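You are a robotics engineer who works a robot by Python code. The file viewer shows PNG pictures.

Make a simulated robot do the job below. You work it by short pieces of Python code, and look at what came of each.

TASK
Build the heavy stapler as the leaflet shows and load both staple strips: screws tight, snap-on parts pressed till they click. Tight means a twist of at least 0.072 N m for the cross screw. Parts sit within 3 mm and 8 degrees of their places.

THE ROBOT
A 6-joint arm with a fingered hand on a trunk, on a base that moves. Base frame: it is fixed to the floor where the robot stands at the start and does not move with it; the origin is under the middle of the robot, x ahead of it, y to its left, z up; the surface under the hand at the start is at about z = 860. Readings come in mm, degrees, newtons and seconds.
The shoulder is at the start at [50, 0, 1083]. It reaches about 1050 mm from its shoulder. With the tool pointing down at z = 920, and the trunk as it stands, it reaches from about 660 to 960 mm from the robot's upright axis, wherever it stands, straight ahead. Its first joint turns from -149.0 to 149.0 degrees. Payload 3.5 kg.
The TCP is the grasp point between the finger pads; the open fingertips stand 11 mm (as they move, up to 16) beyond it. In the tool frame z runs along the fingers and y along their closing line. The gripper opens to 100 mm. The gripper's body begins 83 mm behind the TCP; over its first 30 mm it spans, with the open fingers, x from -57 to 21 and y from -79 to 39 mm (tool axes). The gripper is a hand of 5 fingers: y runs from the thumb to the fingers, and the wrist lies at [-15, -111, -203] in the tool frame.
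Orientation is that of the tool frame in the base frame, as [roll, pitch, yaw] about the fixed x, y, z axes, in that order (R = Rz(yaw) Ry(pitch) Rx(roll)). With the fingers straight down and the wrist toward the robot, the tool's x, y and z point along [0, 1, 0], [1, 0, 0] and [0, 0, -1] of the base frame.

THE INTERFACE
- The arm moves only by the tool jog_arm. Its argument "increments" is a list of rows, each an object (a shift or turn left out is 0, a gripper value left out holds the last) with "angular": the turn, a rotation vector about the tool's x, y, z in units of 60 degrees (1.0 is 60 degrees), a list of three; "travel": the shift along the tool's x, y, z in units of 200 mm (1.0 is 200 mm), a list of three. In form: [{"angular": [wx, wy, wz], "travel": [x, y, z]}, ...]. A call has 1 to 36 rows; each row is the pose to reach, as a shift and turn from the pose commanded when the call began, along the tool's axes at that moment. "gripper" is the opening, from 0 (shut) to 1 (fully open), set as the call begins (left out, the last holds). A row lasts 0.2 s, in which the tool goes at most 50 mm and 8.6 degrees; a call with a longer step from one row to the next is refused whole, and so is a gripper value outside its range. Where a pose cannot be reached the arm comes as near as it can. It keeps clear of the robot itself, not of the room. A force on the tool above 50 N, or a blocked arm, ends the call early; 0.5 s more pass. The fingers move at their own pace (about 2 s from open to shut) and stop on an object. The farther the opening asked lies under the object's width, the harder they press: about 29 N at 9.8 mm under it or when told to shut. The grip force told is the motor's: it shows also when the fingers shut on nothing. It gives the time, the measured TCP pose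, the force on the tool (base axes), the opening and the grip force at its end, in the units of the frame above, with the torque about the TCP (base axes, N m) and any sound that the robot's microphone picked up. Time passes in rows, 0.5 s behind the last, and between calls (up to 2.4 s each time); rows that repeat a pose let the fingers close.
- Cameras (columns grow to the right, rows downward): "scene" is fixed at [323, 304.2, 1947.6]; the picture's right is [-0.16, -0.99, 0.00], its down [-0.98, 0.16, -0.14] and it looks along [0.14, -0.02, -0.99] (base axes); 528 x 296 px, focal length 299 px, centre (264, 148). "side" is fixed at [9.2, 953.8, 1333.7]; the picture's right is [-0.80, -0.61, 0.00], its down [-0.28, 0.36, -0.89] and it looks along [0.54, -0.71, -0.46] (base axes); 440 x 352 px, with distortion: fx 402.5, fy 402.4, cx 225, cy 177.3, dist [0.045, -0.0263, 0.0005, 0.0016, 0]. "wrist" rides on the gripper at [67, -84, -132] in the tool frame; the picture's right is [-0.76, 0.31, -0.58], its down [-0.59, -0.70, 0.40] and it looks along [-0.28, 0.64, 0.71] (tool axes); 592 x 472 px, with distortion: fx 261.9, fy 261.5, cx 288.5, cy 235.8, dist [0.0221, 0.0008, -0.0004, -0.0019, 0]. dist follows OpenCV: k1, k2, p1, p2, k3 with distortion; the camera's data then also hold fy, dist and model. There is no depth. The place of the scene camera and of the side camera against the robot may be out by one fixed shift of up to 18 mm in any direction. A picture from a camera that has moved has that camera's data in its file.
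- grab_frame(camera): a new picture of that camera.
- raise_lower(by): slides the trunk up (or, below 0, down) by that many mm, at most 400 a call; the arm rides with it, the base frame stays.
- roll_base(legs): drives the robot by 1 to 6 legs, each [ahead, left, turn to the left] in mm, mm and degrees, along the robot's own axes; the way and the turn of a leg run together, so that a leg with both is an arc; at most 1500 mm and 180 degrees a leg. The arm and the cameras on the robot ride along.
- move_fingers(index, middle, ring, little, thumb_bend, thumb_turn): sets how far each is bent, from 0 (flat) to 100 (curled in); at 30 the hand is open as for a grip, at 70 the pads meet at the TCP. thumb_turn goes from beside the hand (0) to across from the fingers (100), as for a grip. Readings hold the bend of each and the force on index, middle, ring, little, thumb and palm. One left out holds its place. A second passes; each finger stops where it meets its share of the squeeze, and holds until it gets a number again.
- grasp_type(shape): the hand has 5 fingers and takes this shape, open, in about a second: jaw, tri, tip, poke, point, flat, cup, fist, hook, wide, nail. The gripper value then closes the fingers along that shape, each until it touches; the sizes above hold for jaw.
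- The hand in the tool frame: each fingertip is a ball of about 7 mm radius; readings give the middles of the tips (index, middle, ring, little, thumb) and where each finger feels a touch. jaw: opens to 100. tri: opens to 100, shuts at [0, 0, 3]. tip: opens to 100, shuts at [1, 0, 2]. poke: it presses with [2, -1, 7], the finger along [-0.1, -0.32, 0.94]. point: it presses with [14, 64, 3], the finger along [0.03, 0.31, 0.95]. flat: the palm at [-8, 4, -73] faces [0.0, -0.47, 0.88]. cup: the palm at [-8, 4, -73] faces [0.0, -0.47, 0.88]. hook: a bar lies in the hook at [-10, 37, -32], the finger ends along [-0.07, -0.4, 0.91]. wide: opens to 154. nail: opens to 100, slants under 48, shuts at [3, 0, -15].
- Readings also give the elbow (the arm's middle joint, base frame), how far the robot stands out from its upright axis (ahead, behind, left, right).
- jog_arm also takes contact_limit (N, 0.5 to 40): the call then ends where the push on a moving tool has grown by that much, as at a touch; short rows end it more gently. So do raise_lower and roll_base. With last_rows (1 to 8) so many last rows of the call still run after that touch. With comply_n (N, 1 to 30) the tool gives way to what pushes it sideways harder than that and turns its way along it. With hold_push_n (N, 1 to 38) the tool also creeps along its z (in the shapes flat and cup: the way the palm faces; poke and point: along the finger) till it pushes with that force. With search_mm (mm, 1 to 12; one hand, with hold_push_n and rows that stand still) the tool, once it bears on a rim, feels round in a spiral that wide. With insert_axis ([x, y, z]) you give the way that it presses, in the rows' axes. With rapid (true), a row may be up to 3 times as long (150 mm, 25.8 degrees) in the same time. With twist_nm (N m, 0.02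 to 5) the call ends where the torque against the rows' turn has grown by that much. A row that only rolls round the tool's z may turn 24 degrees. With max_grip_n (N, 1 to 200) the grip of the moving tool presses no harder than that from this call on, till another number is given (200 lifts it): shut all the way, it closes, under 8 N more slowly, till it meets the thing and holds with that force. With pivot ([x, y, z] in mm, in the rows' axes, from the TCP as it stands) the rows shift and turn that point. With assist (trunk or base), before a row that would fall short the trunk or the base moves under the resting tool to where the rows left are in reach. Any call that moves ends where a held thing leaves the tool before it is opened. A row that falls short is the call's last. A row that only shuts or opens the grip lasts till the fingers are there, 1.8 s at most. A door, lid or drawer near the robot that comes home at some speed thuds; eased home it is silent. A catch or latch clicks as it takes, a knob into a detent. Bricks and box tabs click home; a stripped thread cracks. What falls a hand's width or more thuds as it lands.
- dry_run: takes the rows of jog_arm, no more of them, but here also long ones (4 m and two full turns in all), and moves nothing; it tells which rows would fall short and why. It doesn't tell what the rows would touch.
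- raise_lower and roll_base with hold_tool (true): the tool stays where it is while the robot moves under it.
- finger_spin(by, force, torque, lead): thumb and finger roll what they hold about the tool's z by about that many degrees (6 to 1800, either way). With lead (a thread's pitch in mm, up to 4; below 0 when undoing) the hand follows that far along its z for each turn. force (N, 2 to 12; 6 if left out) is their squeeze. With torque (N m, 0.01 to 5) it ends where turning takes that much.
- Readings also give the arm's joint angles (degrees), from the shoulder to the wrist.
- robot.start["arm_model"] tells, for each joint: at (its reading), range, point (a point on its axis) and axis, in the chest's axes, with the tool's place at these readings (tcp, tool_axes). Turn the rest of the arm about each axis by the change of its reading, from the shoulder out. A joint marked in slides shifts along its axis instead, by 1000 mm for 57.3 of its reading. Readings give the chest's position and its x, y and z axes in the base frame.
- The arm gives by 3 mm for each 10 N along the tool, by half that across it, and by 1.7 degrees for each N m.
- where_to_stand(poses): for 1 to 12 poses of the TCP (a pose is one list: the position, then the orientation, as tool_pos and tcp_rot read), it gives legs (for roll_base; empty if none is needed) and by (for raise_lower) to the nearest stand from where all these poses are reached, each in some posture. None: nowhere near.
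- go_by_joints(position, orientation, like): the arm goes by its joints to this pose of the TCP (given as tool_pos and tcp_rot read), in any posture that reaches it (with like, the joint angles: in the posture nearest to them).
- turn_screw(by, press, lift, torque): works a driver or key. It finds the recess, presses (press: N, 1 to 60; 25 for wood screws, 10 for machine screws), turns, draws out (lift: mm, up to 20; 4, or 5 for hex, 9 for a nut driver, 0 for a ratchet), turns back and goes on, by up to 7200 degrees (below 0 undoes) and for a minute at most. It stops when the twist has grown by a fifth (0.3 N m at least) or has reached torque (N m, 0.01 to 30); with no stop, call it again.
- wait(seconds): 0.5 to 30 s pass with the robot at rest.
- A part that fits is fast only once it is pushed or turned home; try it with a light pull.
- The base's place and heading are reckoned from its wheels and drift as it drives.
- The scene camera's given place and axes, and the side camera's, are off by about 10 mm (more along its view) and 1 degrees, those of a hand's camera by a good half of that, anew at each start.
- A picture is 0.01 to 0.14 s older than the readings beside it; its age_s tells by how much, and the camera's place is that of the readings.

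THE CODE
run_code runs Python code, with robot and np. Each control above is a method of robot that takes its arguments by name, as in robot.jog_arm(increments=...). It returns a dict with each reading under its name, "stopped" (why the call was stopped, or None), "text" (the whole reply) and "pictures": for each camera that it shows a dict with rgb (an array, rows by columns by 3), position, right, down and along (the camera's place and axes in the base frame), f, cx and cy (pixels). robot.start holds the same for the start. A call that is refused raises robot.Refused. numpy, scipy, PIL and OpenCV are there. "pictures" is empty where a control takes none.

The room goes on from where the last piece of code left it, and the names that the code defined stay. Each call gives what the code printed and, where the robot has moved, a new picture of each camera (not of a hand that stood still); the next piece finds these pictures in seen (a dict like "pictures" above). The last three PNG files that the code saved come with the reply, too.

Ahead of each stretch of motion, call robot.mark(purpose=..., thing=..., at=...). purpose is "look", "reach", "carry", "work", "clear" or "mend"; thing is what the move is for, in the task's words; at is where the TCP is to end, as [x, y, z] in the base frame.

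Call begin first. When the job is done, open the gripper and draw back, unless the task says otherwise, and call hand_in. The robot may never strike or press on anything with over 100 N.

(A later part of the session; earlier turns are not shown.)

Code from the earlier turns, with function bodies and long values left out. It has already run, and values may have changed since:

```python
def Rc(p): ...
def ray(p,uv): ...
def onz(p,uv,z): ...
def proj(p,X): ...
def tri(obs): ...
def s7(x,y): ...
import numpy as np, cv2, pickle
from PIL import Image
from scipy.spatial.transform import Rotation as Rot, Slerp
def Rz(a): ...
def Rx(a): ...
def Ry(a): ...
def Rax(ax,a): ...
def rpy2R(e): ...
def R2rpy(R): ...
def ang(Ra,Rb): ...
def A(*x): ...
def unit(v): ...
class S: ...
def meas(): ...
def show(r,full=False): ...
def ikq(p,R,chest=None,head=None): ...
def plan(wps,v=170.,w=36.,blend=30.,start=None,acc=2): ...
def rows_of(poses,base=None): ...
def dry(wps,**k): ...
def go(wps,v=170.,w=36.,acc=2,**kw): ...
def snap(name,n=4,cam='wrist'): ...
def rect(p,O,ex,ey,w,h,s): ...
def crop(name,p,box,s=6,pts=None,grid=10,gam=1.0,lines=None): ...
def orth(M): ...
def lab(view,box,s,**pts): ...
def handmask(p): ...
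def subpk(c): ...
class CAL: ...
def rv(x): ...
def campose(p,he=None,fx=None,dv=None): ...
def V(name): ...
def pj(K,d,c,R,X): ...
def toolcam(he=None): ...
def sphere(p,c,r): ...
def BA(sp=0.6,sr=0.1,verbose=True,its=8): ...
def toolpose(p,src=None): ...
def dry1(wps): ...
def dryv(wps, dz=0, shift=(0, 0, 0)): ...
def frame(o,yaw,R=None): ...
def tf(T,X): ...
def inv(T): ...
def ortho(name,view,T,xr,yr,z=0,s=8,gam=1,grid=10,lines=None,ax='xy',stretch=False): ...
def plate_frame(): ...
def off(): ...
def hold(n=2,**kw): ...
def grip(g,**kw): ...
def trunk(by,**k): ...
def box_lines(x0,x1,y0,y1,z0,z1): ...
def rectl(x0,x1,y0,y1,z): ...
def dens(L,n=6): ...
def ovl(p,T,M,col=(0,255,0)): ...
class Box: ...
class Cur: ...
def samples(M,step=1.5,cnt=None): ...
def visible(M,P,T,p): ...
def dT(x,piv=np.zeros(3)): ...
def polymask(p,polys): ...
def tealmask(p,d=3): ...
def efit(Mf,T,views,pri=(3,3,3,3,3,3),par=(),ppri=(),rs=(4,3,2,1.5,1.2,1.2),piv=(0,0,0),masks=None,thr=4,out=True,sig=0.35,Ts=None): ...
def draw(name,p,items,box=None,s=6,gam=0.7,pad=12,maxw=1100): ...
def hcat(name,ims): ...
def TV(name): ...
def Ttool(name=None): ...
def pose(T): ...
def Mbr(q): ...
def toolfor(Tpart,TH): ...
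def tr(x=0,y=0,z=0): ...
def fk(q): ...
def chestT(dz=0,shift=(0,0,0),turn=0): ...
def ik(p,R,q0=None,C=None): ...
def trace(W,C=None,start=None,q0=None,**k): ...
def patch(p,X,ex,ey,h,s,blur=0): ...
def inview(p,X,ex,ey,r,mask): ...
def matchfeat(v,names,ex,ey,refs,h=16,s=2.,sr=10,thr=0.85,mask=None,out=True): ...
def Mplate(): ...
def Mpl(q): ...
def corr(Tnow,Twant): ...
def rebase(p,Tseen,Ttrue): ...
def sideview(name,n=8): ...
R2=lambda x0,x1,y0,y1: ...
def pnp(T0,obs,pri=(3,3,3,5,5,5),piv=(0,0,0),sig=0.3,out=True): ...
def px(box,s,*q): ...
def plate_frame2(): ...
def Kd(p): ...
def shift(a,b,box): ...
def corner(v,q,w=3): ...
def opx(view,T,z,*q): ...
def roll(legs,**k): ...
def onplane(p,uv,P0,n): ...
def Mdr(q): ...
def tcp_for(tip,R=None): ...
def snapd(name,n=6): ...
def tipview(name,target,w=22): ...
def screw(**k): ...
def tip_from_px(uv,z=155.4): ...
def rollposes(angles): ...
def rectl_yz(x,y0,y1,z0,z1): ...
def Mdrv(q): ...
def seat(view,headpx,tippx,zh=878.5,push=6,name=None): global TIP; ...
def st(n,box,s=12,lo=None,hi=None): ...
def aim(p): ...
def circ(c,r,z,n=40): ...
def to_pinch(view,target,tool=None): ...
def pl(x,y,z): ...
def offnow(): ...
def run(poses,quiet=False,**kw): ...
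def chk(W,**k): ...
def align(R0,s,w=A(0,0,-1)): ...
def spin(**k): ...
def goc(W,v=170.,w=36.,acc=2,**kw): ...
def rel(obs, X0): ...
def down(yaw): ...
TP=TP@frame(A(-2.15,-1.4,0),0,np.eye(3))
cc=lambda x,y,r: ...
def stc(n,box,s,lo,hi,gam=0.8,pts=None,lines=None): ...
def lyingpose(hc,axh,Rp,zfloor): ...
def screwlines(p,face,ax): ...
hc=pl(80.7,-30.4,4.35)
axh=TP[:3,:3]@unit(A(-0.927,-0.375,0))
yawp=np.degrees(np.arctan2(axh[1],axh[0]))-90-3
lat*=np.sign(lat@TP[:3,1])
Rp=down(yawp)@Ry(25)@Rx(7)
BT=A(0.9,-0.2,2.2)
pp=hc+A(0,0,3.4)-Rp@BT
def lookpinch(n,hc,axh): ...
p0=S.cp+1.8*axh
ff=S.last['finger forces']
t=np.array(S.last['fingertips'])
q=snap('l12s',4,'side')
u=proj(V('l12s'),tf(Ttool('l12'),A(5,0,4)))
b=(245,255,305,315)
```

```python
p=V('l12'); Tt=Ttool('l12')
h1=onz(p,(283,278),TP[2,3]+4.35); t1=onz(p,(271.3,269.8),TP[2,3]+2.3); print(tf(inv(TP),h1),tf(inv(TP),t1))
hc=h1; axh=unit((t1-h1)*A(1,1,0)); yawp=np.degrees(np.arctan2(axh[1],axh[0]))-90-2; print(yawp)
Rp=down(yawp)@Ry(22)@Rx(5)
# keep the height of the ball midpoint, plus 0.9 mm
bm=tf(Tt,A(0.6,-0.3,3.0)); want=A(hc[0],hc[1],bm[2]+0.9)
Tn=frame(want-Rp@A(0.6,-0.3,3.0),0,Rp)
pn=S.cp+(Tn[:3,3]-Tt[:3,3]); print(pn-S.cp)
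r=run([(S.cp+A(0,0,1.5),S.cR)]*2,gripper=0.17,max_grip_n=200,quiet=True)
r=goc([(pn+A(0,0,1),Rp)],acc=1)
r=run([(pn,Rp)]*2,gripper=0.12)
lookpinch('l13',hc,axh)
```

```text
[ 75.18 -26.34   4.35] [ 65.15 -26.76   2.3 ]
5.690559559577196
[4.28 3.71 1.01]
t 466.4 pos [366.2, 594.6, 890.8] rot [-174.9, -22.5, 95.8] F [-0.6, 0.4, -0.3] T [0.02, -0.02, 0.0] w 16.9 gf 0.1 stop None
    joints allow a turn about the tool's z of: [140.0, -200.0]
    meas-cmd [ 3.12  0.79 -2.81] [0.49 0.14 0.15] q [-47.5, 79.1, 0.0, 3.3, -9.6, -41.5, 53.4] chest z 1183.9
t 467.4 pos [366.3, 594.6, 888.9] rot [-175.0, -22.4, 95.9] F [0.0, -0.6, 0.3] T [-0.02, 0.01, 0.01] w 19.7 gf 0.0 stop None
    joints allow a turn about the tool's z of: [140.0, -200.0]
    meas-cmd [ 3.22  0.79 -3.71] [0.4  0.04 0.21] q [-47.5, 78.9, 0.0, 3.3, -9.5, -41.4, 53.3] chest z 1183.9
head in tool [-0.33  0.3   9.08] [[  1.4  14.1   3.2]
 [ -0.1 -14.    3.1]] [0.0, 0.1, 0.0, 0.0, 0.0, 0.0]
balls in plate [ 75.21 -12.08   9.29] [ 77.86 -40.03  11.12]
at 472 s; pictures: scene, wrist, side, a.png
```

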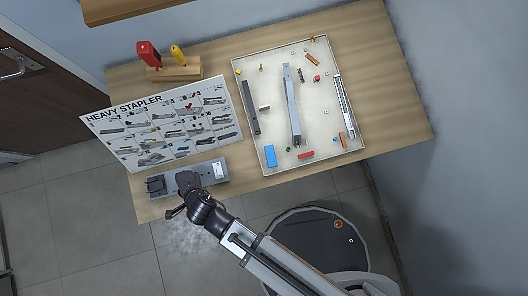

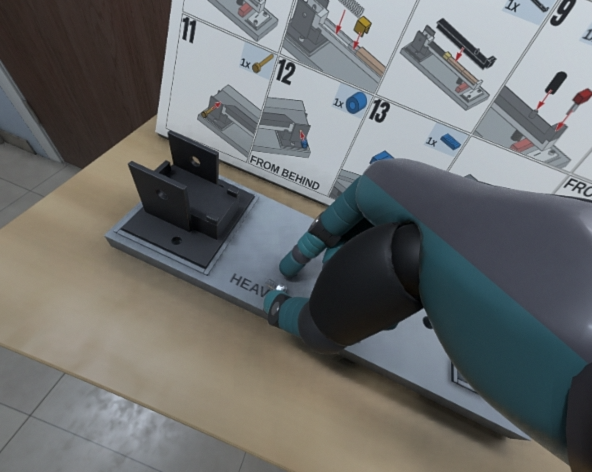

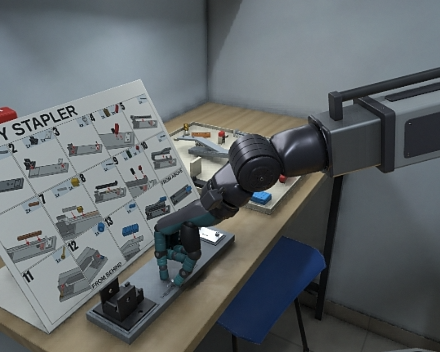

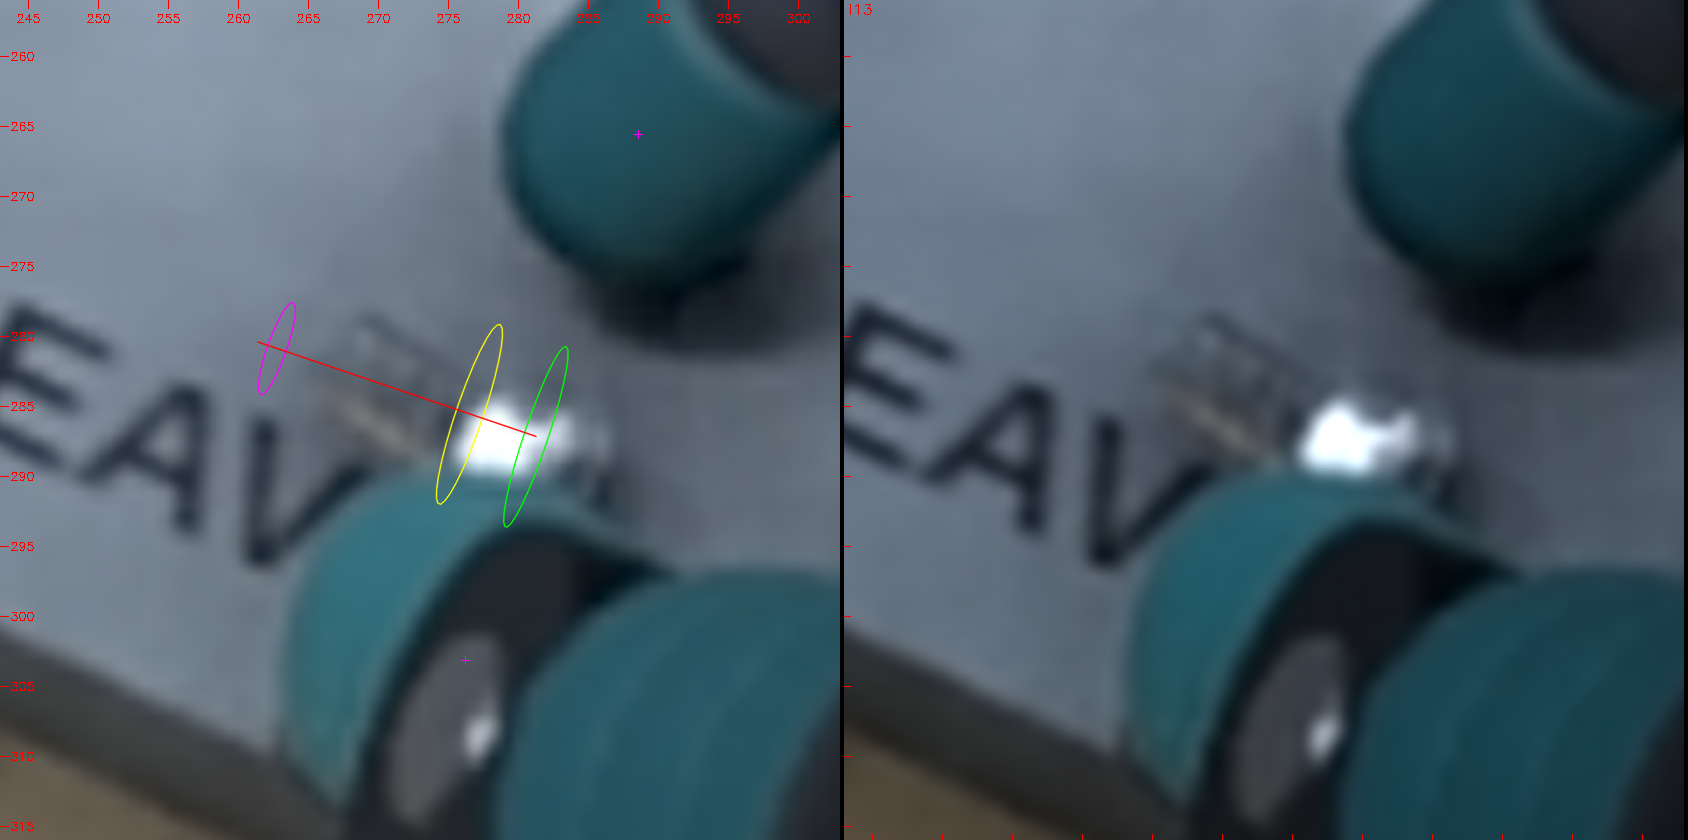

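```python
p=V('l13'); Tt=Ttool('l13')
h1=onz(p,(281,288.3),TP[2,3]+4.35); t1=onz(p,(266,280.5),TP[2,3]+2.3); print(tf(inv(TP),h1),tf(inv(TP),t1))
hc=h1; axh=unit((t1-h1)*A(1,1,0)); yawp=np.degrees(np.arctan2(axh[1],axh[0]))-90-2; print(yawp)
Rp=down(yawp)@Ry(22)@Rx(3); BM=A(0.9,0,2.7)
bm=tf(Tt,BM); want=A(hc[0],hc[1],bm[2])
pn=S.cp+(want-Rp@BM-Tt[:3,3]); print(pn-S.cp,ikq(pn,Rp))
r=goc([(pn,Rp)],acc=1)
r=run([(pn+A(0,0,-z),Rp) for z in np.arange(0.5,4.5,0.5)],contact_limit=1.0)
print(S.cp-pn)
lookpinch('l14',hc,axh)
```

```text
[ 76.99 -26.96   4.35] [ 65.88 -25.62   2.3 ]
-3.5613746138718056
[-1.24 -0.62  0.02] {'L': 532, 'el': np.float64(-11.2), 'az': np.float64(51.0), 'j6': np.float64(44.4), 'ok': True}
t 474.8 pos [363.7, 594.0, 889.3] rot [-177.1, -22.3, 86.7] F [-0.3, 1.1, 0.7] T [0.01, -0.04, -0.02] w 19.8 gf 0.0 stop None
    joints allow a turn about the tool's z of: [120.0, -30.0]
    meas-cmd [ 1.86  0.81 -3.33] [ 0.29 -0.11  0.22] q [-50.7, 78.5, 0.0, 3.1, -23.0, -43.5, 73.0] chest z 1183.9
t 476.7 pos [365.2, 593.8, 888.6] rot [-177.1, -22.3, 86.7] F [0.9, -0.2, 0.4] T [-0.04, 0.01, 0.01] w 20.3 gf 0.0 stop stopped in row 5: the force on the tool changed by as much as was asked; the commanded pose now lies on the row's line, as far along as the tool got
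    touch: [-, -, -, -, [-5.1, -14.8, 11.5]] | joints allow a turn about the tool's z of: [120.0, -30.0] | stopped in row 5: the force on the tool changed by as much as was asked; the commanded pose now lies on the row's line, as far along as the tool got
    meas-cmd [ 3.   2.3 -3.8] [ 0.29 -0.11  0.22] q [-50.7, 78.3, 0.0, 3.1, -23.0, -43.4, 72.9] chest z 1183.9
[ 0.36 -1.69 -0.23]
head in tool [-1.38  0.55  7.9 ] [[  1.4  14.1   3.2]
 [ -0.1 -14.    3.1]] [0.1, 0.0, 0.0, 0.0, 0.7, 0.0]
balls in plate [ 78.   -13.17   9.1 ] [ 75.76 -41.21   9.96]
at 481 s; pictures: scene, wrist, side, a.png
```

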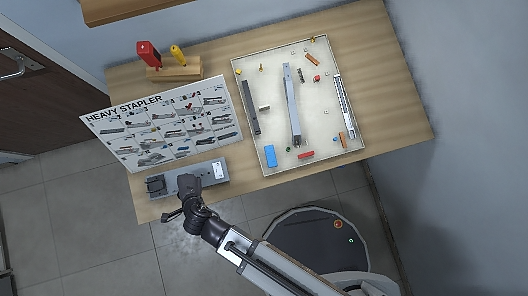

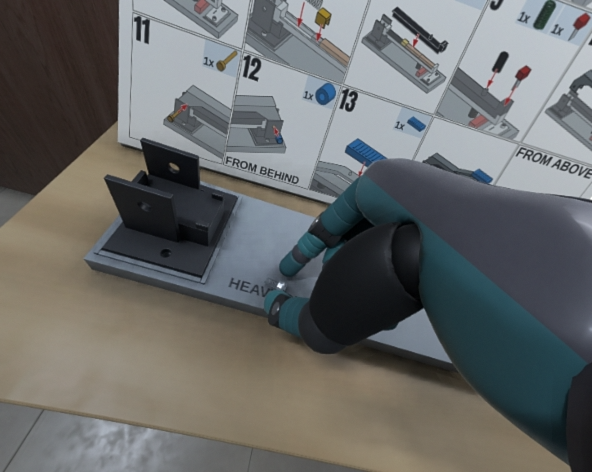

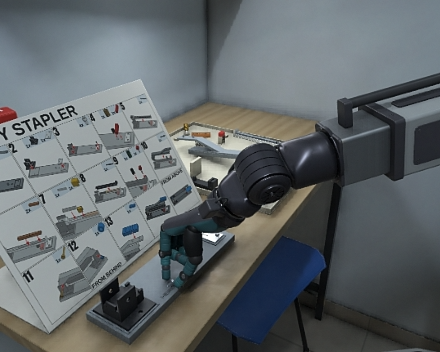

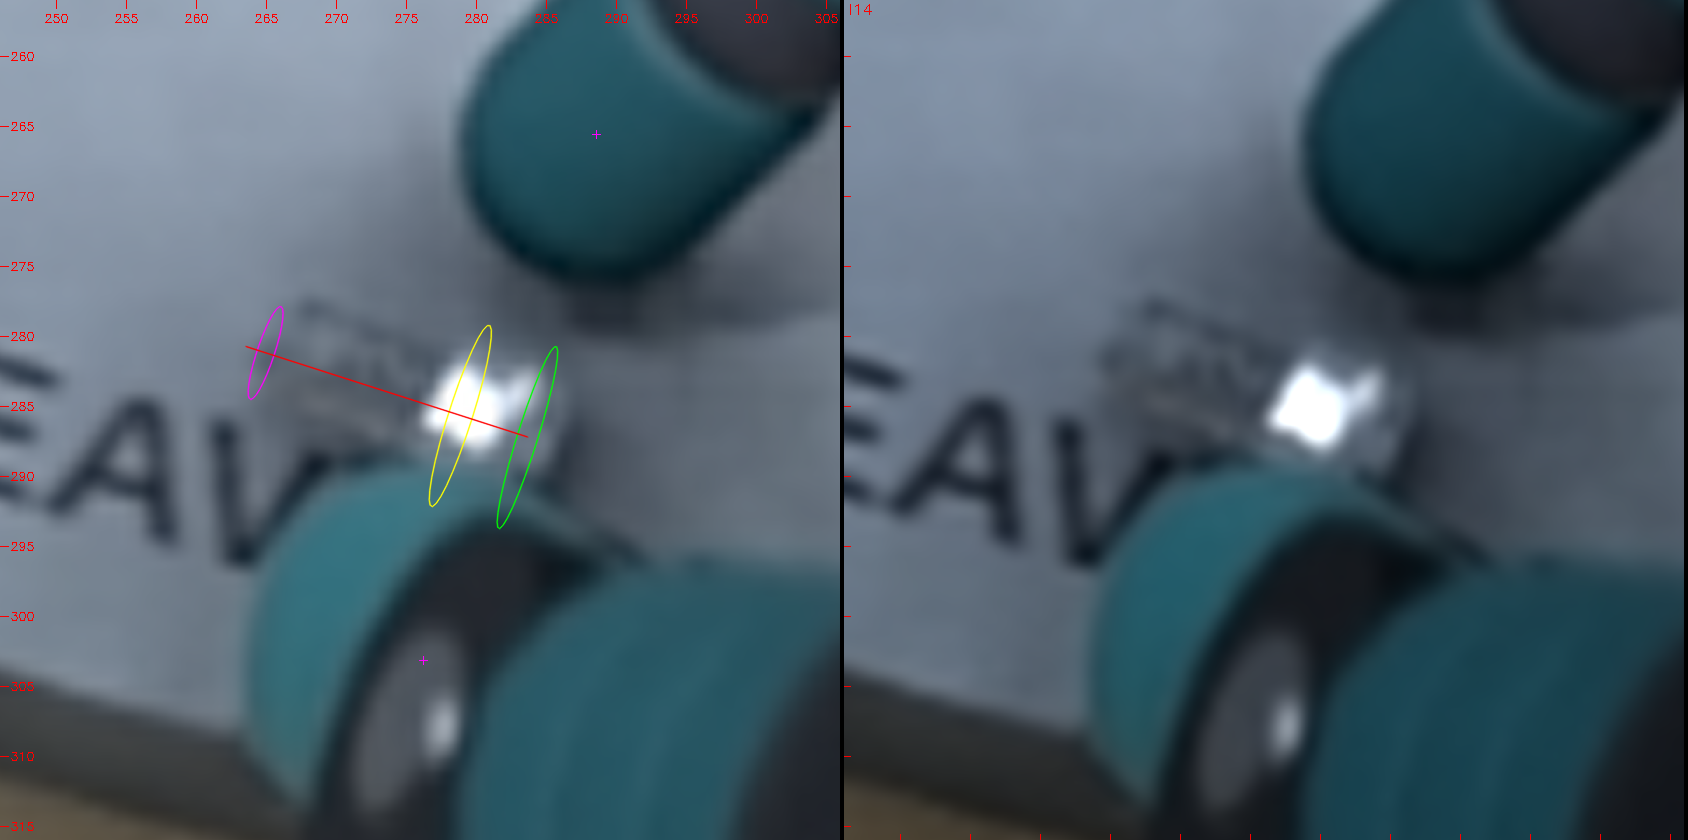

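```python
Tt=Ttool('l14'); Rp=down(yawp)@Ry(3)@Rx(4.5); BM=A(0.9,0,2.7)
bm=tf(Tt,BM); want=A(hc[0],hc[1],bm[2]); print(want-bm)
pn=S.cp+(want-Rp@BM-Tt[:3,3]); print(pn-S.cp,ikq(pn,Rp))
r=goc([(pn+A(0,0,0.7),Rp)],acc=1)
r=run([(pn+A(0,0,-z),Rp) for z in np.arange(0,4.5,0.5)],contact_limit=1.0)
lookpinch('l15',hc,axh)
```

```text
[ 0.27 -0.15  0.  ]
[0.38 0.66 0.49] {'L': 586, 'el': np.float64(-8.0), 'az': np.float64(54.2), 'j6': np.float64(64.1), 'ok': True}
t 484.5 pos [365.5, 594.4, 889.9] rot [-175.5, -3.4, 86.8] F [0.3, -0.6, -0.1] T [0.0, 0.0, 0.02] w 20.4 gf 0.1 stop None
    joints allow a turn about the tool's z of: [90.0, -190.0]
    meas-cmd [ 2.92  2.24 -3.69] [ 0.4  -0.02  0.36] q [-54.0, 81.8, 0.0, 6.2, -28.2, -63.4, 67.1] chest z 1183.9
t 486.6 pos [365.0, 595.1, 887.0] rot [-175.6, -3.4, 86.8] F [0.2, 0.9, 1.9] T [0.01, 0.01, -0.04] w 20.6 gf 0.0 stop stopped in row 6: the force on the tool changed by as much as was asked; the commanded pose now lies on the row's line, as far along as the tool got
    touch: [[4.4, 17.7, 10.0], -, -, -, -] | joints allow a turn about the tool's z of: [90.0, -190.0] | stopped in row 6: the force on the tool changed by as much as was asked; the commanded pose now lies on the row's line, as far along as the tool got
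    meas-cmd [ 3.   2.3 -3.8] [ 0.39 -0.12  0.36] q [-54.1, 81.7, 0.0, 6.2, -28.4, -63.2, 67.3] chest z 1183.9
head in tool [0.06 0.54 6.46] [[  0.7  13.3   2.9]
 [ -0.1 -14.    3.1]] [1.3, 0.1, 0.1, 0.0, 0.0, 0.0]
balls in plate [ 78.44 -14.03   6.94] [ 75.3  -41.1    8.81]
at 489 s; pictures: scene, wrist, side, a.png
```

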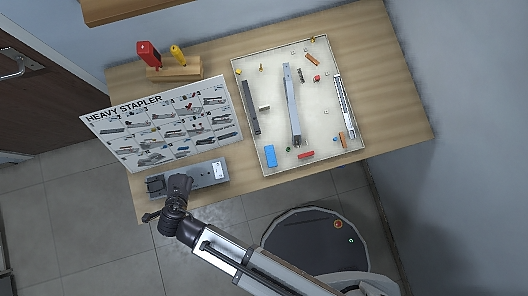

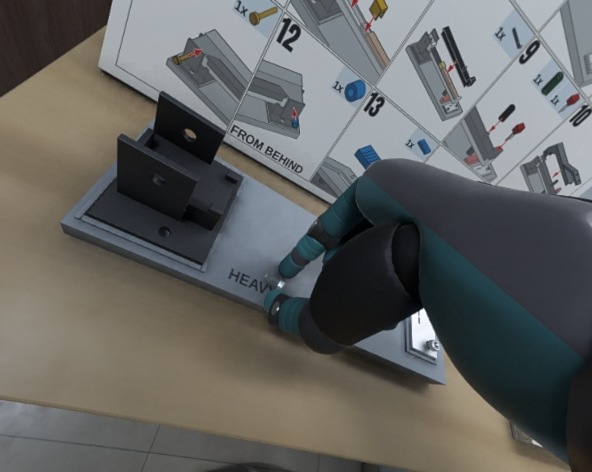

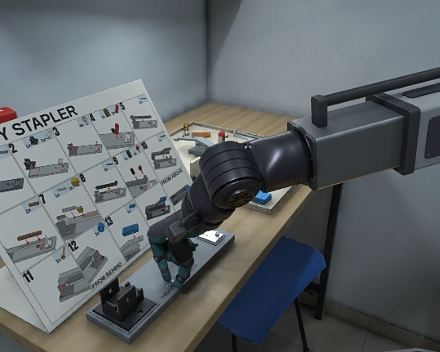

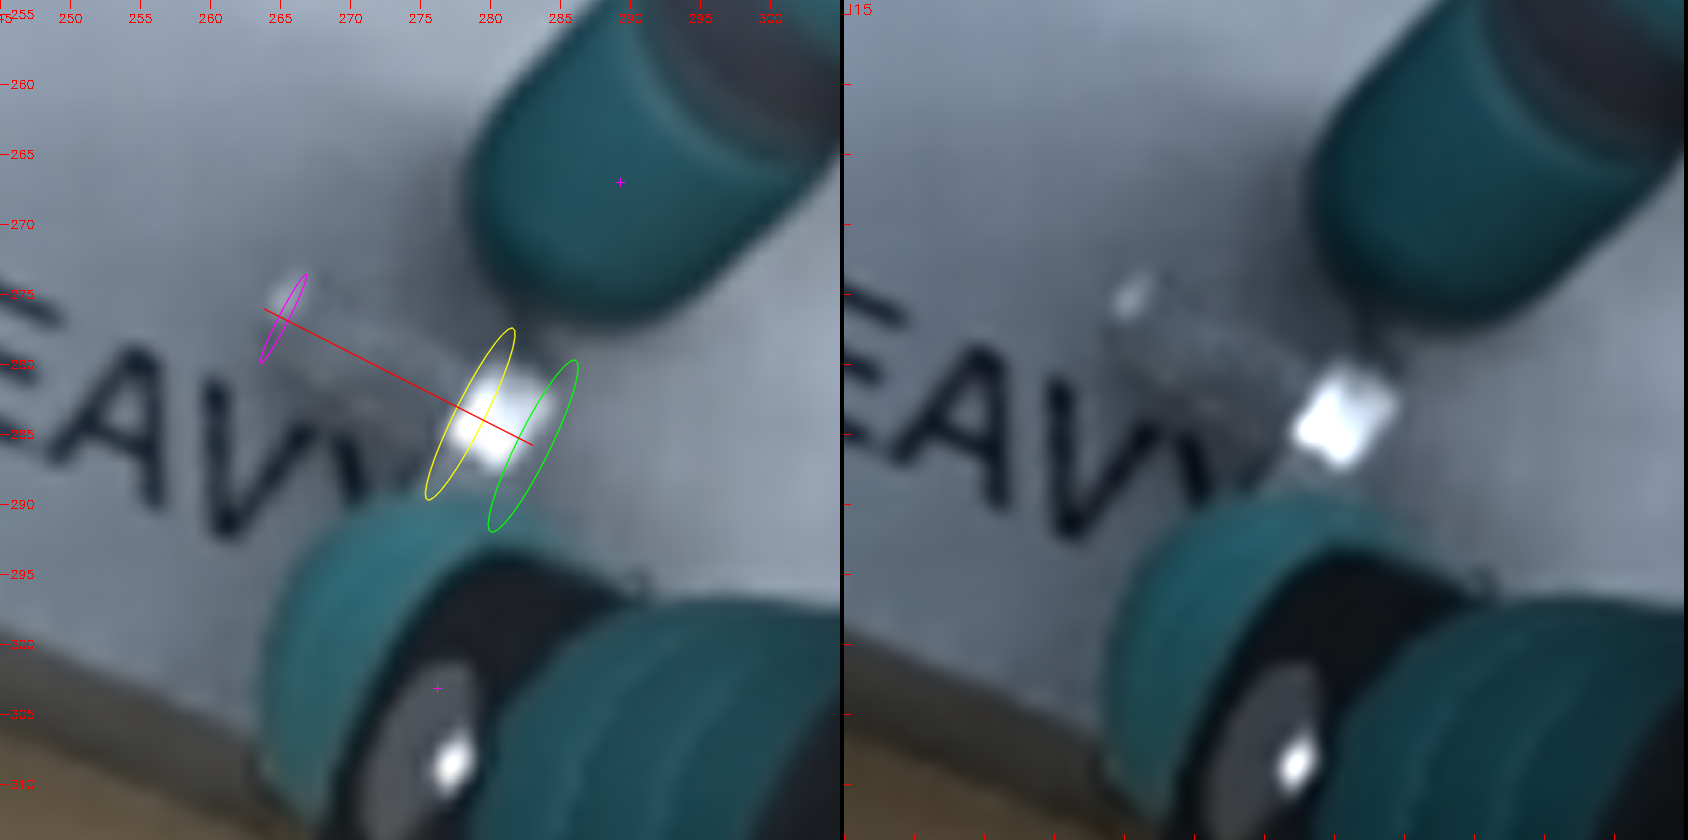

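```python
p0=S.cp-0.6*axh+A(0,0,1.0)
r=run([(p0,Rp)]*2); print(S.last['finger forces'])
r=run([(p0,Rp)]*8,gripper=0,max_grip_n=2)
t=np.array(S.last['fingertips']); print(t[[0,4]],S.last['finger forces'])
snapd('l16',3)
ff=S.last['finger forces']
if ff[0]>0.8 and ff[4]>0.8 and t[0,1]-t[4,1]<23.5:
    r=run([(S.cp+A(0,0,z),Rp) for z in(1.5,4,8,12)])
t=np.array(S.last['fingertips']); print(t[[0,4]],S.last['finger forces'])
snapd('l17',3); q=snap('l17s',4,'side'); q['fixed']='side'; u=proj(V('l17s'),tf(Ttool('l17'),A(5,0,4)))
b=(245,255,305,315)
hcat('a.png',[st('l16',b,10,20,220),st('l17',b,10,20,220),st('l17s',(int(u[0])-15,int(u[1])-17,int(u[0])+15,int(u[1])+13),20,10,200)])
```

```text
t 489.8 pos [364.8, 594.7, 887.4] rot [-175.6, -3.4, 86.8] F [0.0, 0.3, 0.2] T [-0.01, 0.0, -0.03] w 20.1 gf 0.0 stop None
    joints allow a turn about the tool's z of: [90.0, -190.0]
    meas-cmd [ 2.82  2.5  -4.4 ] [ 0.39 -0.12  0.36] q [-54.0, 81.7, 0.0, 6.2, -28.3, -63.3, 67.3] chest z 1183.9
[0.0, 0.0, 0.0, 0.0, 0.0, 0.0]
t 492.2 pos [364.9, 594.7, 887.5] rot [-175.6, -3.4, 86.8] F [-0.2, 0.6, -0.1] T [-0.02, -0.03, -0.03] w 9.8 gf 2.0 stop stopped in row 4: the held thing left the tool; the commanded pose is now the measured one
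    mean force: [-0.09, 0.02, 0.08] | touch: [[1.9, 17.9, 9.4], -, -, -, -] | joints allow a turn about the tool's z of: [90.0, -190.0] | stopped in row 4: the held thing left the tool; the commanded pose is now the measured one
    meas-cmd [ 3.   2.3 -3.8] [ 0.39 -0.12  0.36] q [-54.0, 81.7, 0.0, 6.2, -28.3, -63.3, 67.3] chest z 1183.9
[[ 1.4 15.3  3.1]
 [ 0.  -5.3  2.2]] [0.4, 0.0, 0.0, 0.1, 0.1, 0.0]
[[ 1.4 15.3  3.1]
 [ 0.  -5.3  2.2]] [0.4, 0.0, 0.0, 0.1, 0.1, 0.0]
at 492 s; pictures: scene, wrist, side, a.png
```

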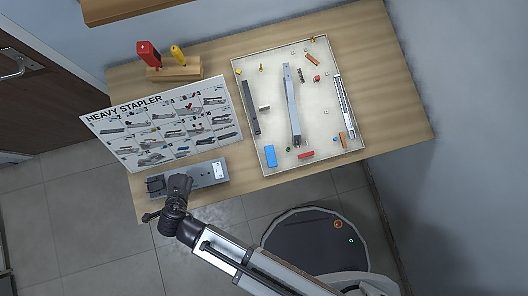

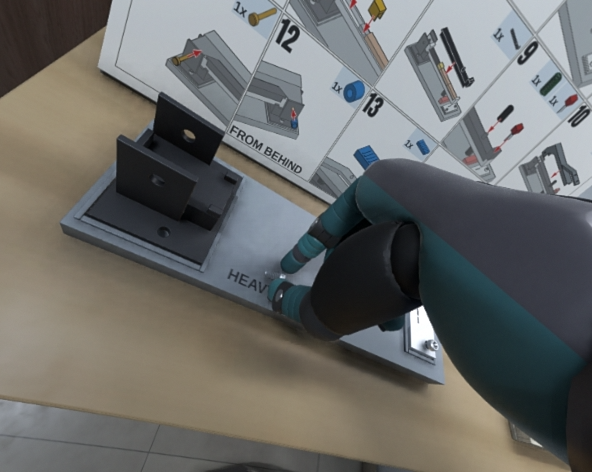

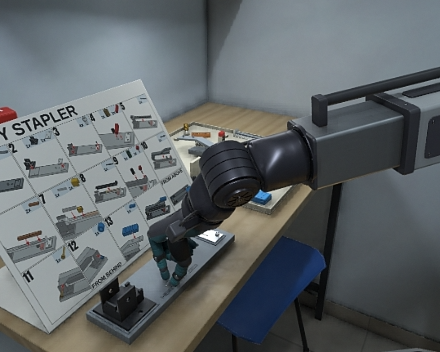

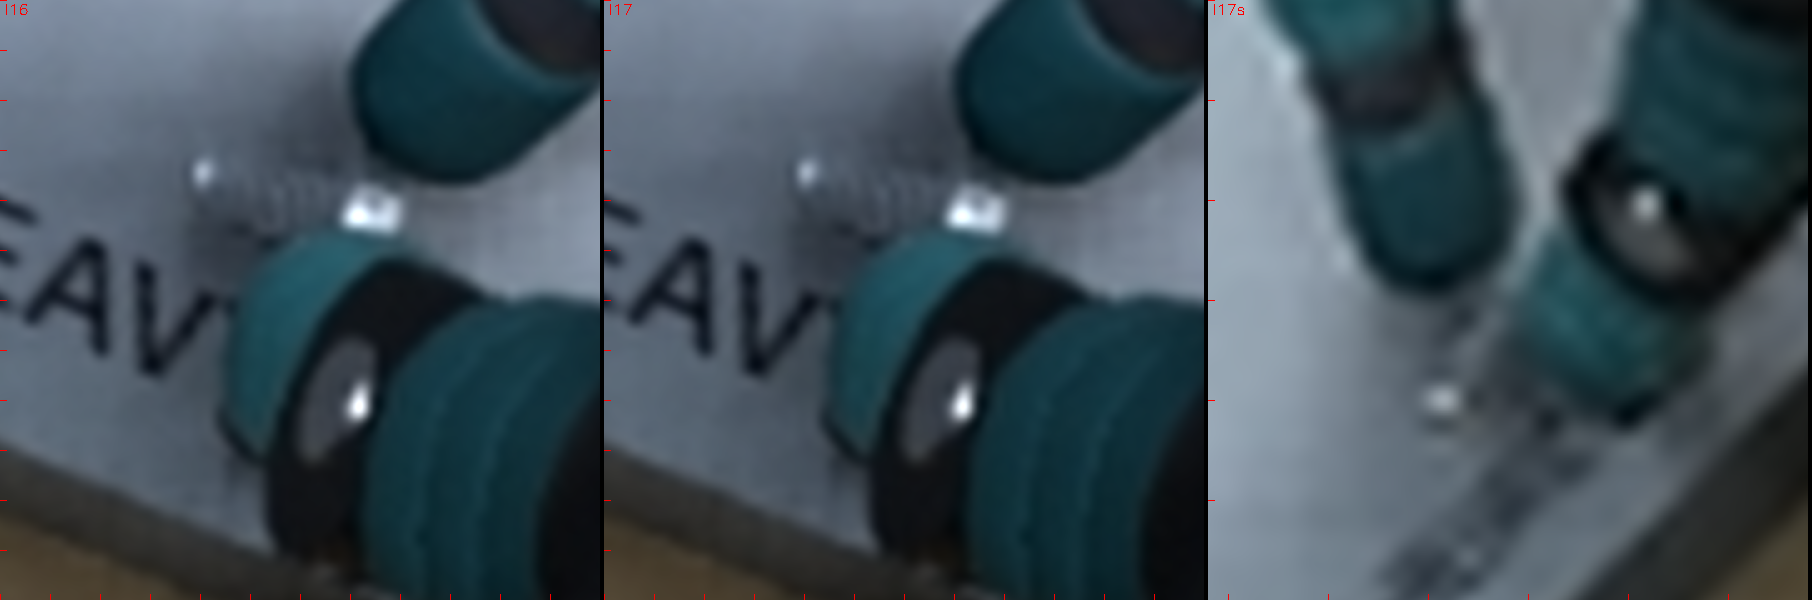

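```python
p0=S.cp.copy(); Rp=S.cR
r=run([(p0,Rp)]*5,gripper=0,max_grip_n=2.5)
t=np.array(S.last['fingertips']); print(t[[0,4]],S.last['finger forces'])
snapd('l18',3)
ff=S.last['finger forces']
if ff[0]>0.8 and ff[4]>0.8 and t[0,1]-t[4,1]<23.5:
    r=run([(S.cp+A(0,0,z),Rp) for z in(1.5,4,8,12)])
t=np.array(S.last['fingertips']); print(t[[0,4]],S.last['finger forces'])
snapd('l19',3); q=snap('l19s',4,'side'); q['fixed']='side'; u=proj(V('l19s'),tf(Ttool('l19'),A(5,0,4)))
hcat('a.png',[st('l18',b,10,20,220),st('l19',b,10,20,220),st('l19s',(int(u[0])-15,int(u[1])-17,int(u[0])+15,int(u[1])+13),20,10,200)])
```

```text
t 493.4 pos [365.0, 595.4, 888.3] rot [-175.6, -3.4, 86.8] F [-1.4, -0.4, 1.7] T [0.02, -0.02, 0.0] w 5.4 gf 2.7 stop None
    mean force: [-0.06, -0.4, 0.15] | touch: [[0.3, 8.7, 4.1], -, -, -, [0.6, -0.1, 5.8]] | joints allow a turn about the tool's z of: [90.0, -190.0]
    meas-cmd [ 3.1  3.  -3. ] [ 0.39 -0.12  0.36] q [-54.0, 81.7, 0.0, 6.2, -28.3, -63.3, 67.3] chest z 1183.9
[[ 1.1 14.2  3.4]
 [ 0.9 -6.2  2.9]] [0.9, 0.0, 0.0, 0.0, 1.2, 0.1]
t 494.6 pos [364.8, 594.7, 895.8] rot [-175.6, -3.4, 86.8] F [0.1, 0.4, 0.0] T [0.01, 0.03, 0.0] w 1.3 gf 0.0 stop stopped in row 4: the held thing left the tool; the commanded pose is now the measured one
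    joints allow a turn about the tool's z of: [90.0, -190.0] | stopped in row 4: the held thing left the tool; the commanded pose is now the measured one
    meas-cmd [ 3.   2.3 -3.8] [ 0.39 -0.12  0.36] q [-54.0, 82.5, 0.0, 6.1, -28.1, -64.0, 66.8] chest z 1182.1
[[ 1.9 11.   2.4]
 [ 1.4 -5.8  4.1]] [0.1, 0.1, 0.0, 0.0, 0.0, 0.0]
at 495 s; pictures: scene, wrist, side, a.png
```

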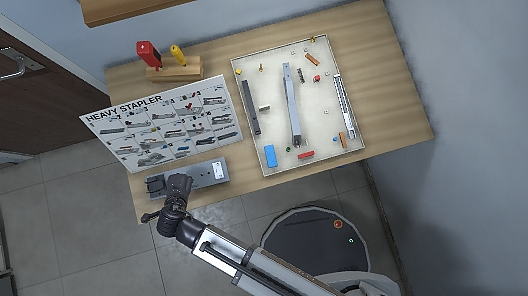

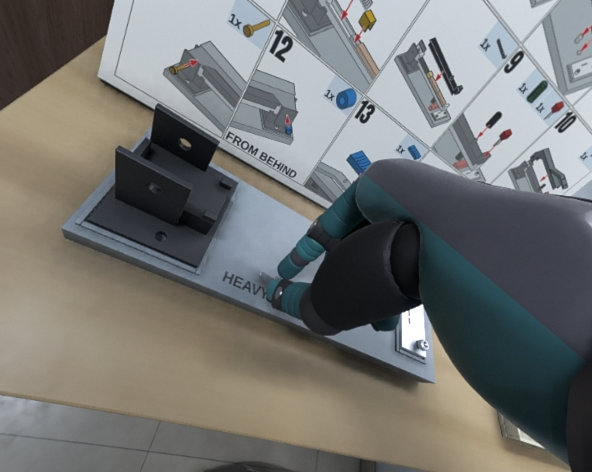

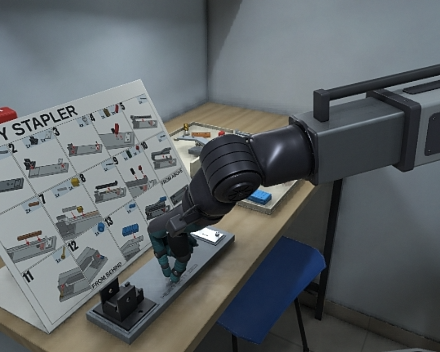

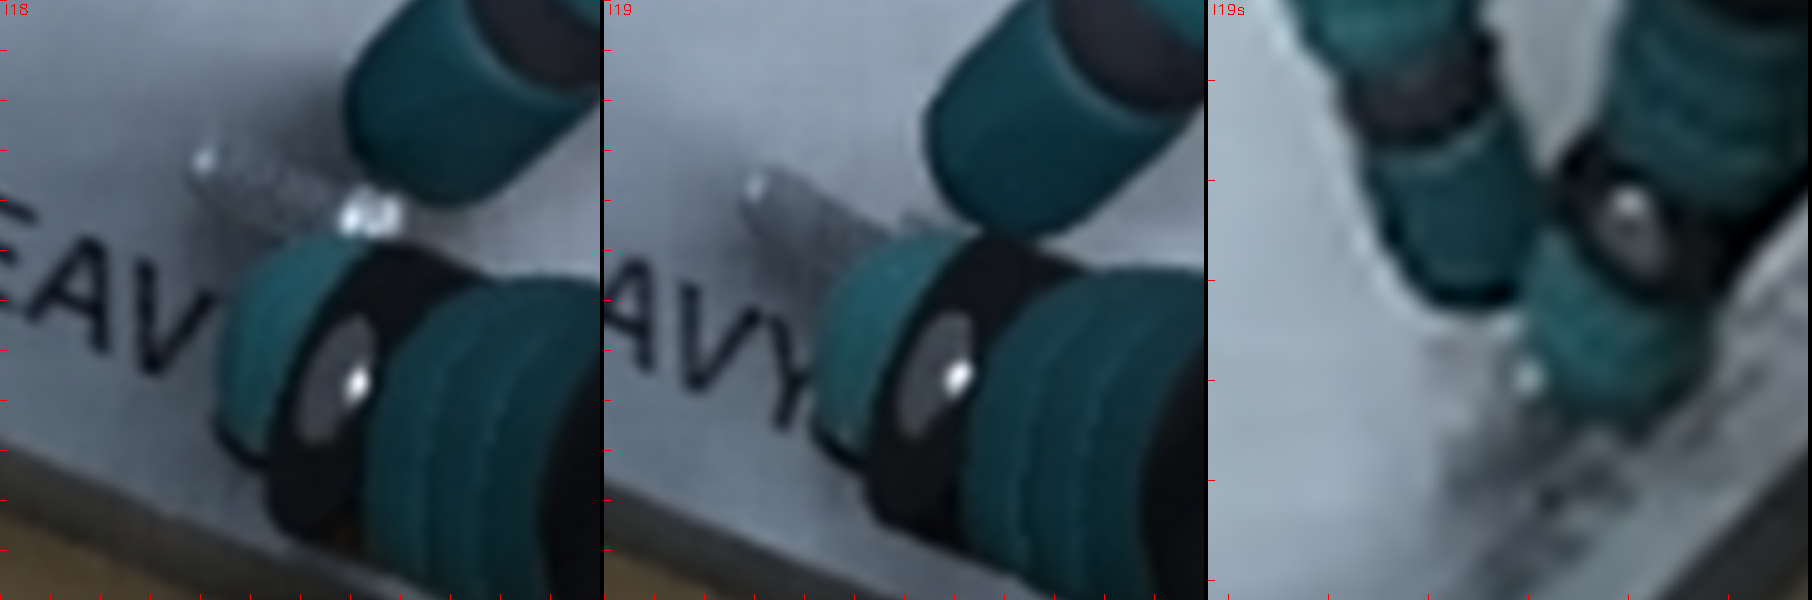

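```python
import linecache
ks=[k for k in linecache.cache if str(k).startswith('code')]
print(len(ks),ks[:3],ks[-3:])
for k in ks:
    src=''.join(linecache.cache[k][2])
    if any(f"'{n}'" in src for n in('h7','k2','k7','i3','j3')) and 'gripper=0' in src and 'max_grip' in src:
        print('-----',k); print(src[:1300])
```

```text
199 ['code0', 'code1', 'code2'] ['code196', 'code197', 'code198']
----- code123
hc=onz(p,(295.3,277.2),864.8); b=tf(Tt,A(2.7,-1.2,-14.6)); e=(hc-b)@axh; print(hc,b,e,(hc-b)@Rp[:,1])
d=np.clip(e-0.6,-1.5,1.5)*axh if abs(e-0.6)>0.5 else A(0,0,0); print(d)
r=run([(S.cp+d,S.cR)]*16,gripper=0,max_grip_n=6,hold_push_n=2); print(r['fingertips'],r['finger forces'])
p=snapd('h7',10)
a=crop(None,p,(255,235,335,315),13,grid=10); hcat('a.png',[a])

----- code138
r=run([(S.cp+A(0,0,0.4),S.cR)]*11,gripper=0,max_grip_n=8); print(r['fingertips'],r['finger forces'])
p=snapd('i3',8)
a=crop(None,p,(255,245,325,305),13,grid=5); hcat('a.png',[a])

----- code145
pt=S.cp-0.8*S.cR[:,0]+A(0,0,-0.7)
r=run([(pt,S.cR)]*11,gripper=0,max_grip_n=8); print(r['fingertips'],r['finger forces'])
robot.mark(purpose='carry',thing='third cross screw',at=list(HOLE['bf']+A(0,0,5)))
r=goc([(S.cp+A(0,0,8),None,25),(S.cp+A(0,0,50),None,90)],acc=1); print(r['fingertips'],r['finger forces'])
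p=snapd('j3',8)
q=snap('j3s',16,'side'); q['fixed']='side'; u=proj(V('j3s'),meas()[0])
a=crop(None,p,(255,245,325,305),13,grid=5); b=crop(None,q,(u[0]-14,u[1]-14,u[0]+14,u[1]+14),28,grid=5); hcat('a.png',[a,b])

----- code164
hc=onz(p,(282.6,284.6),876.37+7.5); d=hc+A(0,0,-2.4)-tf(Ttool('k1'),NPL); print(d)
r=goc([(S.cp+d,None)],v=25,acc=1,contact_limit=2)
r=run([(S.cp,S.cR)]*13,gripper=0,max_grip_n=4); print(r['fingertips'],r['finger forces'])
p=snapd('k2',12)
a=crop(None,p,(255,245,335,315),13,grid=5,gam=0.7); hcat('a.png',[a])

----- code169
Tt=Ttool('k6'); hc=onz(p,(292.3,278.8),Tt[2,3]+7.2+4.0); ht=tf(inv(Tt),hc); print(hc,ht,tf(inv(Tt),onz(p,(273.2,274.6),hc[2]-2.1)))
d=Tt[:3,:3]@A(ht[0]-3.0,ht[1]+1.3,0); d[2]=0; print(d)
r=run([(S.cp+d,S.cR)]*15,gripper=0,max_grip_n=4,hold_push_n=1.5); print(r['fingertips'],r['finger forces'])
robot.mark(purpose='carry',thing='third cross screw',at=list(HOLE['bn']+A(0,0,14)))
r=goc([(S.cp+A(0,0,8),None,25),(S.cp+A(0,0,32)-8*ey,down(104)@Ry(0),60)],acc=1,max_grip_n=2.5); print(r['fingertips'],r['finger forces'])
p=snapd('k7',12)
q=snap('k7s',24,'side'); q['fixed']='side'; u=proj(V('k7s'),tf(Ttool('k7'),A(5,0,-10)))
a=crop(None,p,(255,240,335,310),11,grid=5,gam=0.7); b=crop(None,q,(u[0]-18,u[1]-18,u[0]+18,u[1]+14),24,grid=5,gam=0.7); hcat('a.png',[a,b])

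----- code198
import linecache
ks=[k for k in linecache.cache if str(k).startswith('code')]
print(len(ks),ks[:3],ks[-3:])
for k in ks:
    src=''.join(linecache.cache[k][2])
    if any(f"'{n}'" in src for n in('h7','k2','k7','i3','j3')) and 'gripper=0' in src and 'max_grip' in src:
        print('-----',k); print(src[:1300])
at 495 s; pictures: none, as the robot has not moved
```

```python
r=robot.grasp_type(shape='nail'); S.last=r; print(r['fingertips'])
snapd('m1',6)
ortho('b.png','m1',TP,(55,100),(-42,-8),z=3.5,s=20,grid=5)
p=V('m1'); u=proj(p,pl(74,-23,3.5)); print(u); b=(int(u[0])-30,int(u[1])-25,int(u[0])+30,int(u[1])+25)
Image.fromarray(stc('m1',b,16,20,220)).save('a.png')
```

```text
[[-0.9, 54.0, -0.5], [-8.4, -12.1, -32.6], [-24.0, -16.4, -40.9], [-32.6, -15.9, -49.2], [0.7, -54.0, 4.2]]
[270.91 280.28]
at 496 s; pictures: scene, wrist, side, b.png, a.png
```

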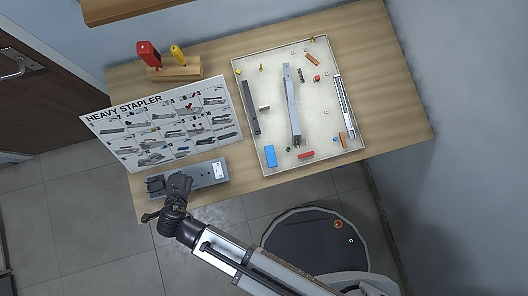

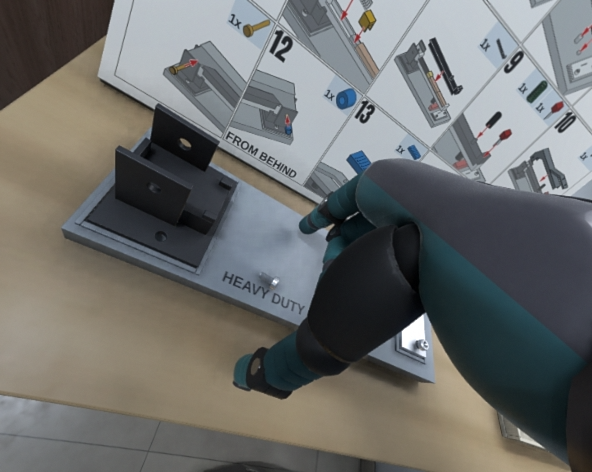

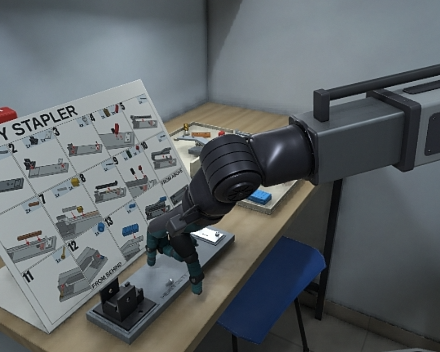

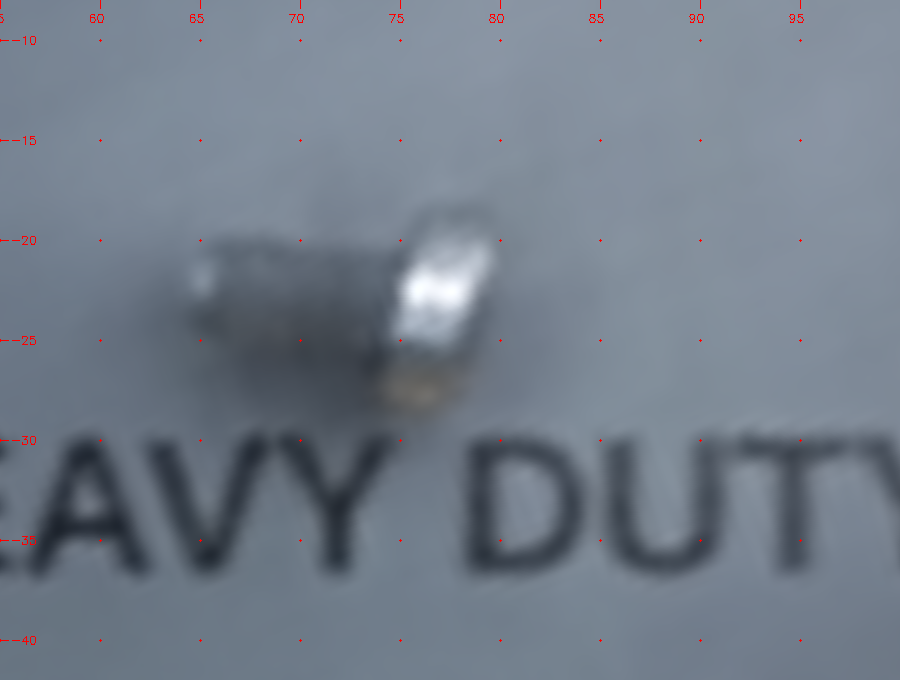

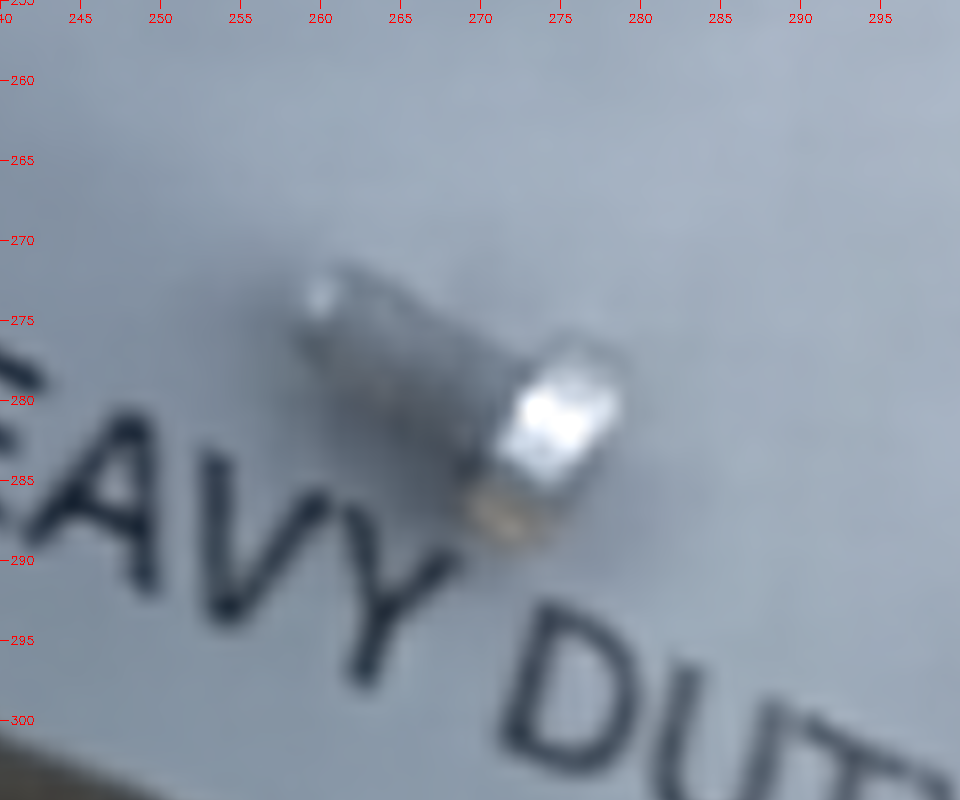

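```python
OFF=A(3.0,2.3,-4.0)
hc=pl(78.0,-24.3,4.3); axh=TP[:3,:3]@unit(A(-1,0.14,0))
yawp=np.degrees(np.arctan2(axh[1],axh[0]))-90+1; Rp=down(yawp)@Ry(20)
pp=lyingpose(hc,axh,Rp,TP[2,3])+0.8*axh; print(yawp,pp)
r=goc([(S.cp+A(0,0,2),Rp),(aim(pp)+A(0,0,3),Rp,22)],acc=1,gripper=0.17,max_grip_n=200)
r=run([(aim(pp)+A(0,0,z),Rp) for z in np.arange(2,-4,-1.)],contact_limit=1.5)
snapd('m2',6); p=V('m2'); Tt=Ttool('m2'); print(S.last['fingertips'])
hcat('a.png',[stc(n,(262,245,312,295),14,20,220) for n in('m2','h6')])
```

```text
-1.6575306460642878 [370.3  597.39 870.84]
t 497.8 pos [369.0, 595.9, 875.9] rot [179.7, -20.4, 88.9] F [-0.1, -0.1, 0.1] T [0.03, -0.03, 0.02] w 17.3 gf 0.0 stop None
    joints allow a turn about the tool's z of: [120.0, -30.0]
    meas-cmd [ 2.9   1.01 -1.94] [ 0.39 -0.29  0.45] q [-51.5, 76.8, 0.0, 3.5, -27.7, -42.1, 74.7] chest z 1182.1
t 499.8 pos [369.3, 596.8, 870.8] rot [179.8, -20.4, 88.9] F [0.3, 0.2, 1.8] T [0.01, 0.02, 0.02] w 17.0 gf 0.1 stop stopped in row 6: the force on the tool changed by as much as was asked; the commanded pose now lies on the row's line, as far along as the tool got
    touch: [-, -, -, -, [-3.0, -16.8, -7.3]] | joints allow a turn about the tool's z of: [120.0, -30.0] | stopped in row 6: the force on the tool changed by as much as was asked; the commanded pose now lies on the row's line, as far along as the tool got
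    meas-cmd [ 3.   2.3 -4. ] [ 0.4  -0.2   0.49] q [-51.5, 76.3, 0.0, 3.6, -27.9, -41.6, 75.1] chest z 1182.1
[[3.0, 16.5, -15.6], [-8.6, -12.3, -33.4], [-24.1, -17.7, -41.9], [-34.0, -16.0, -49.1], [1.8, -16.0, -15.1]]
at 500 s; pictures: scene, wrist, side, a.png
```

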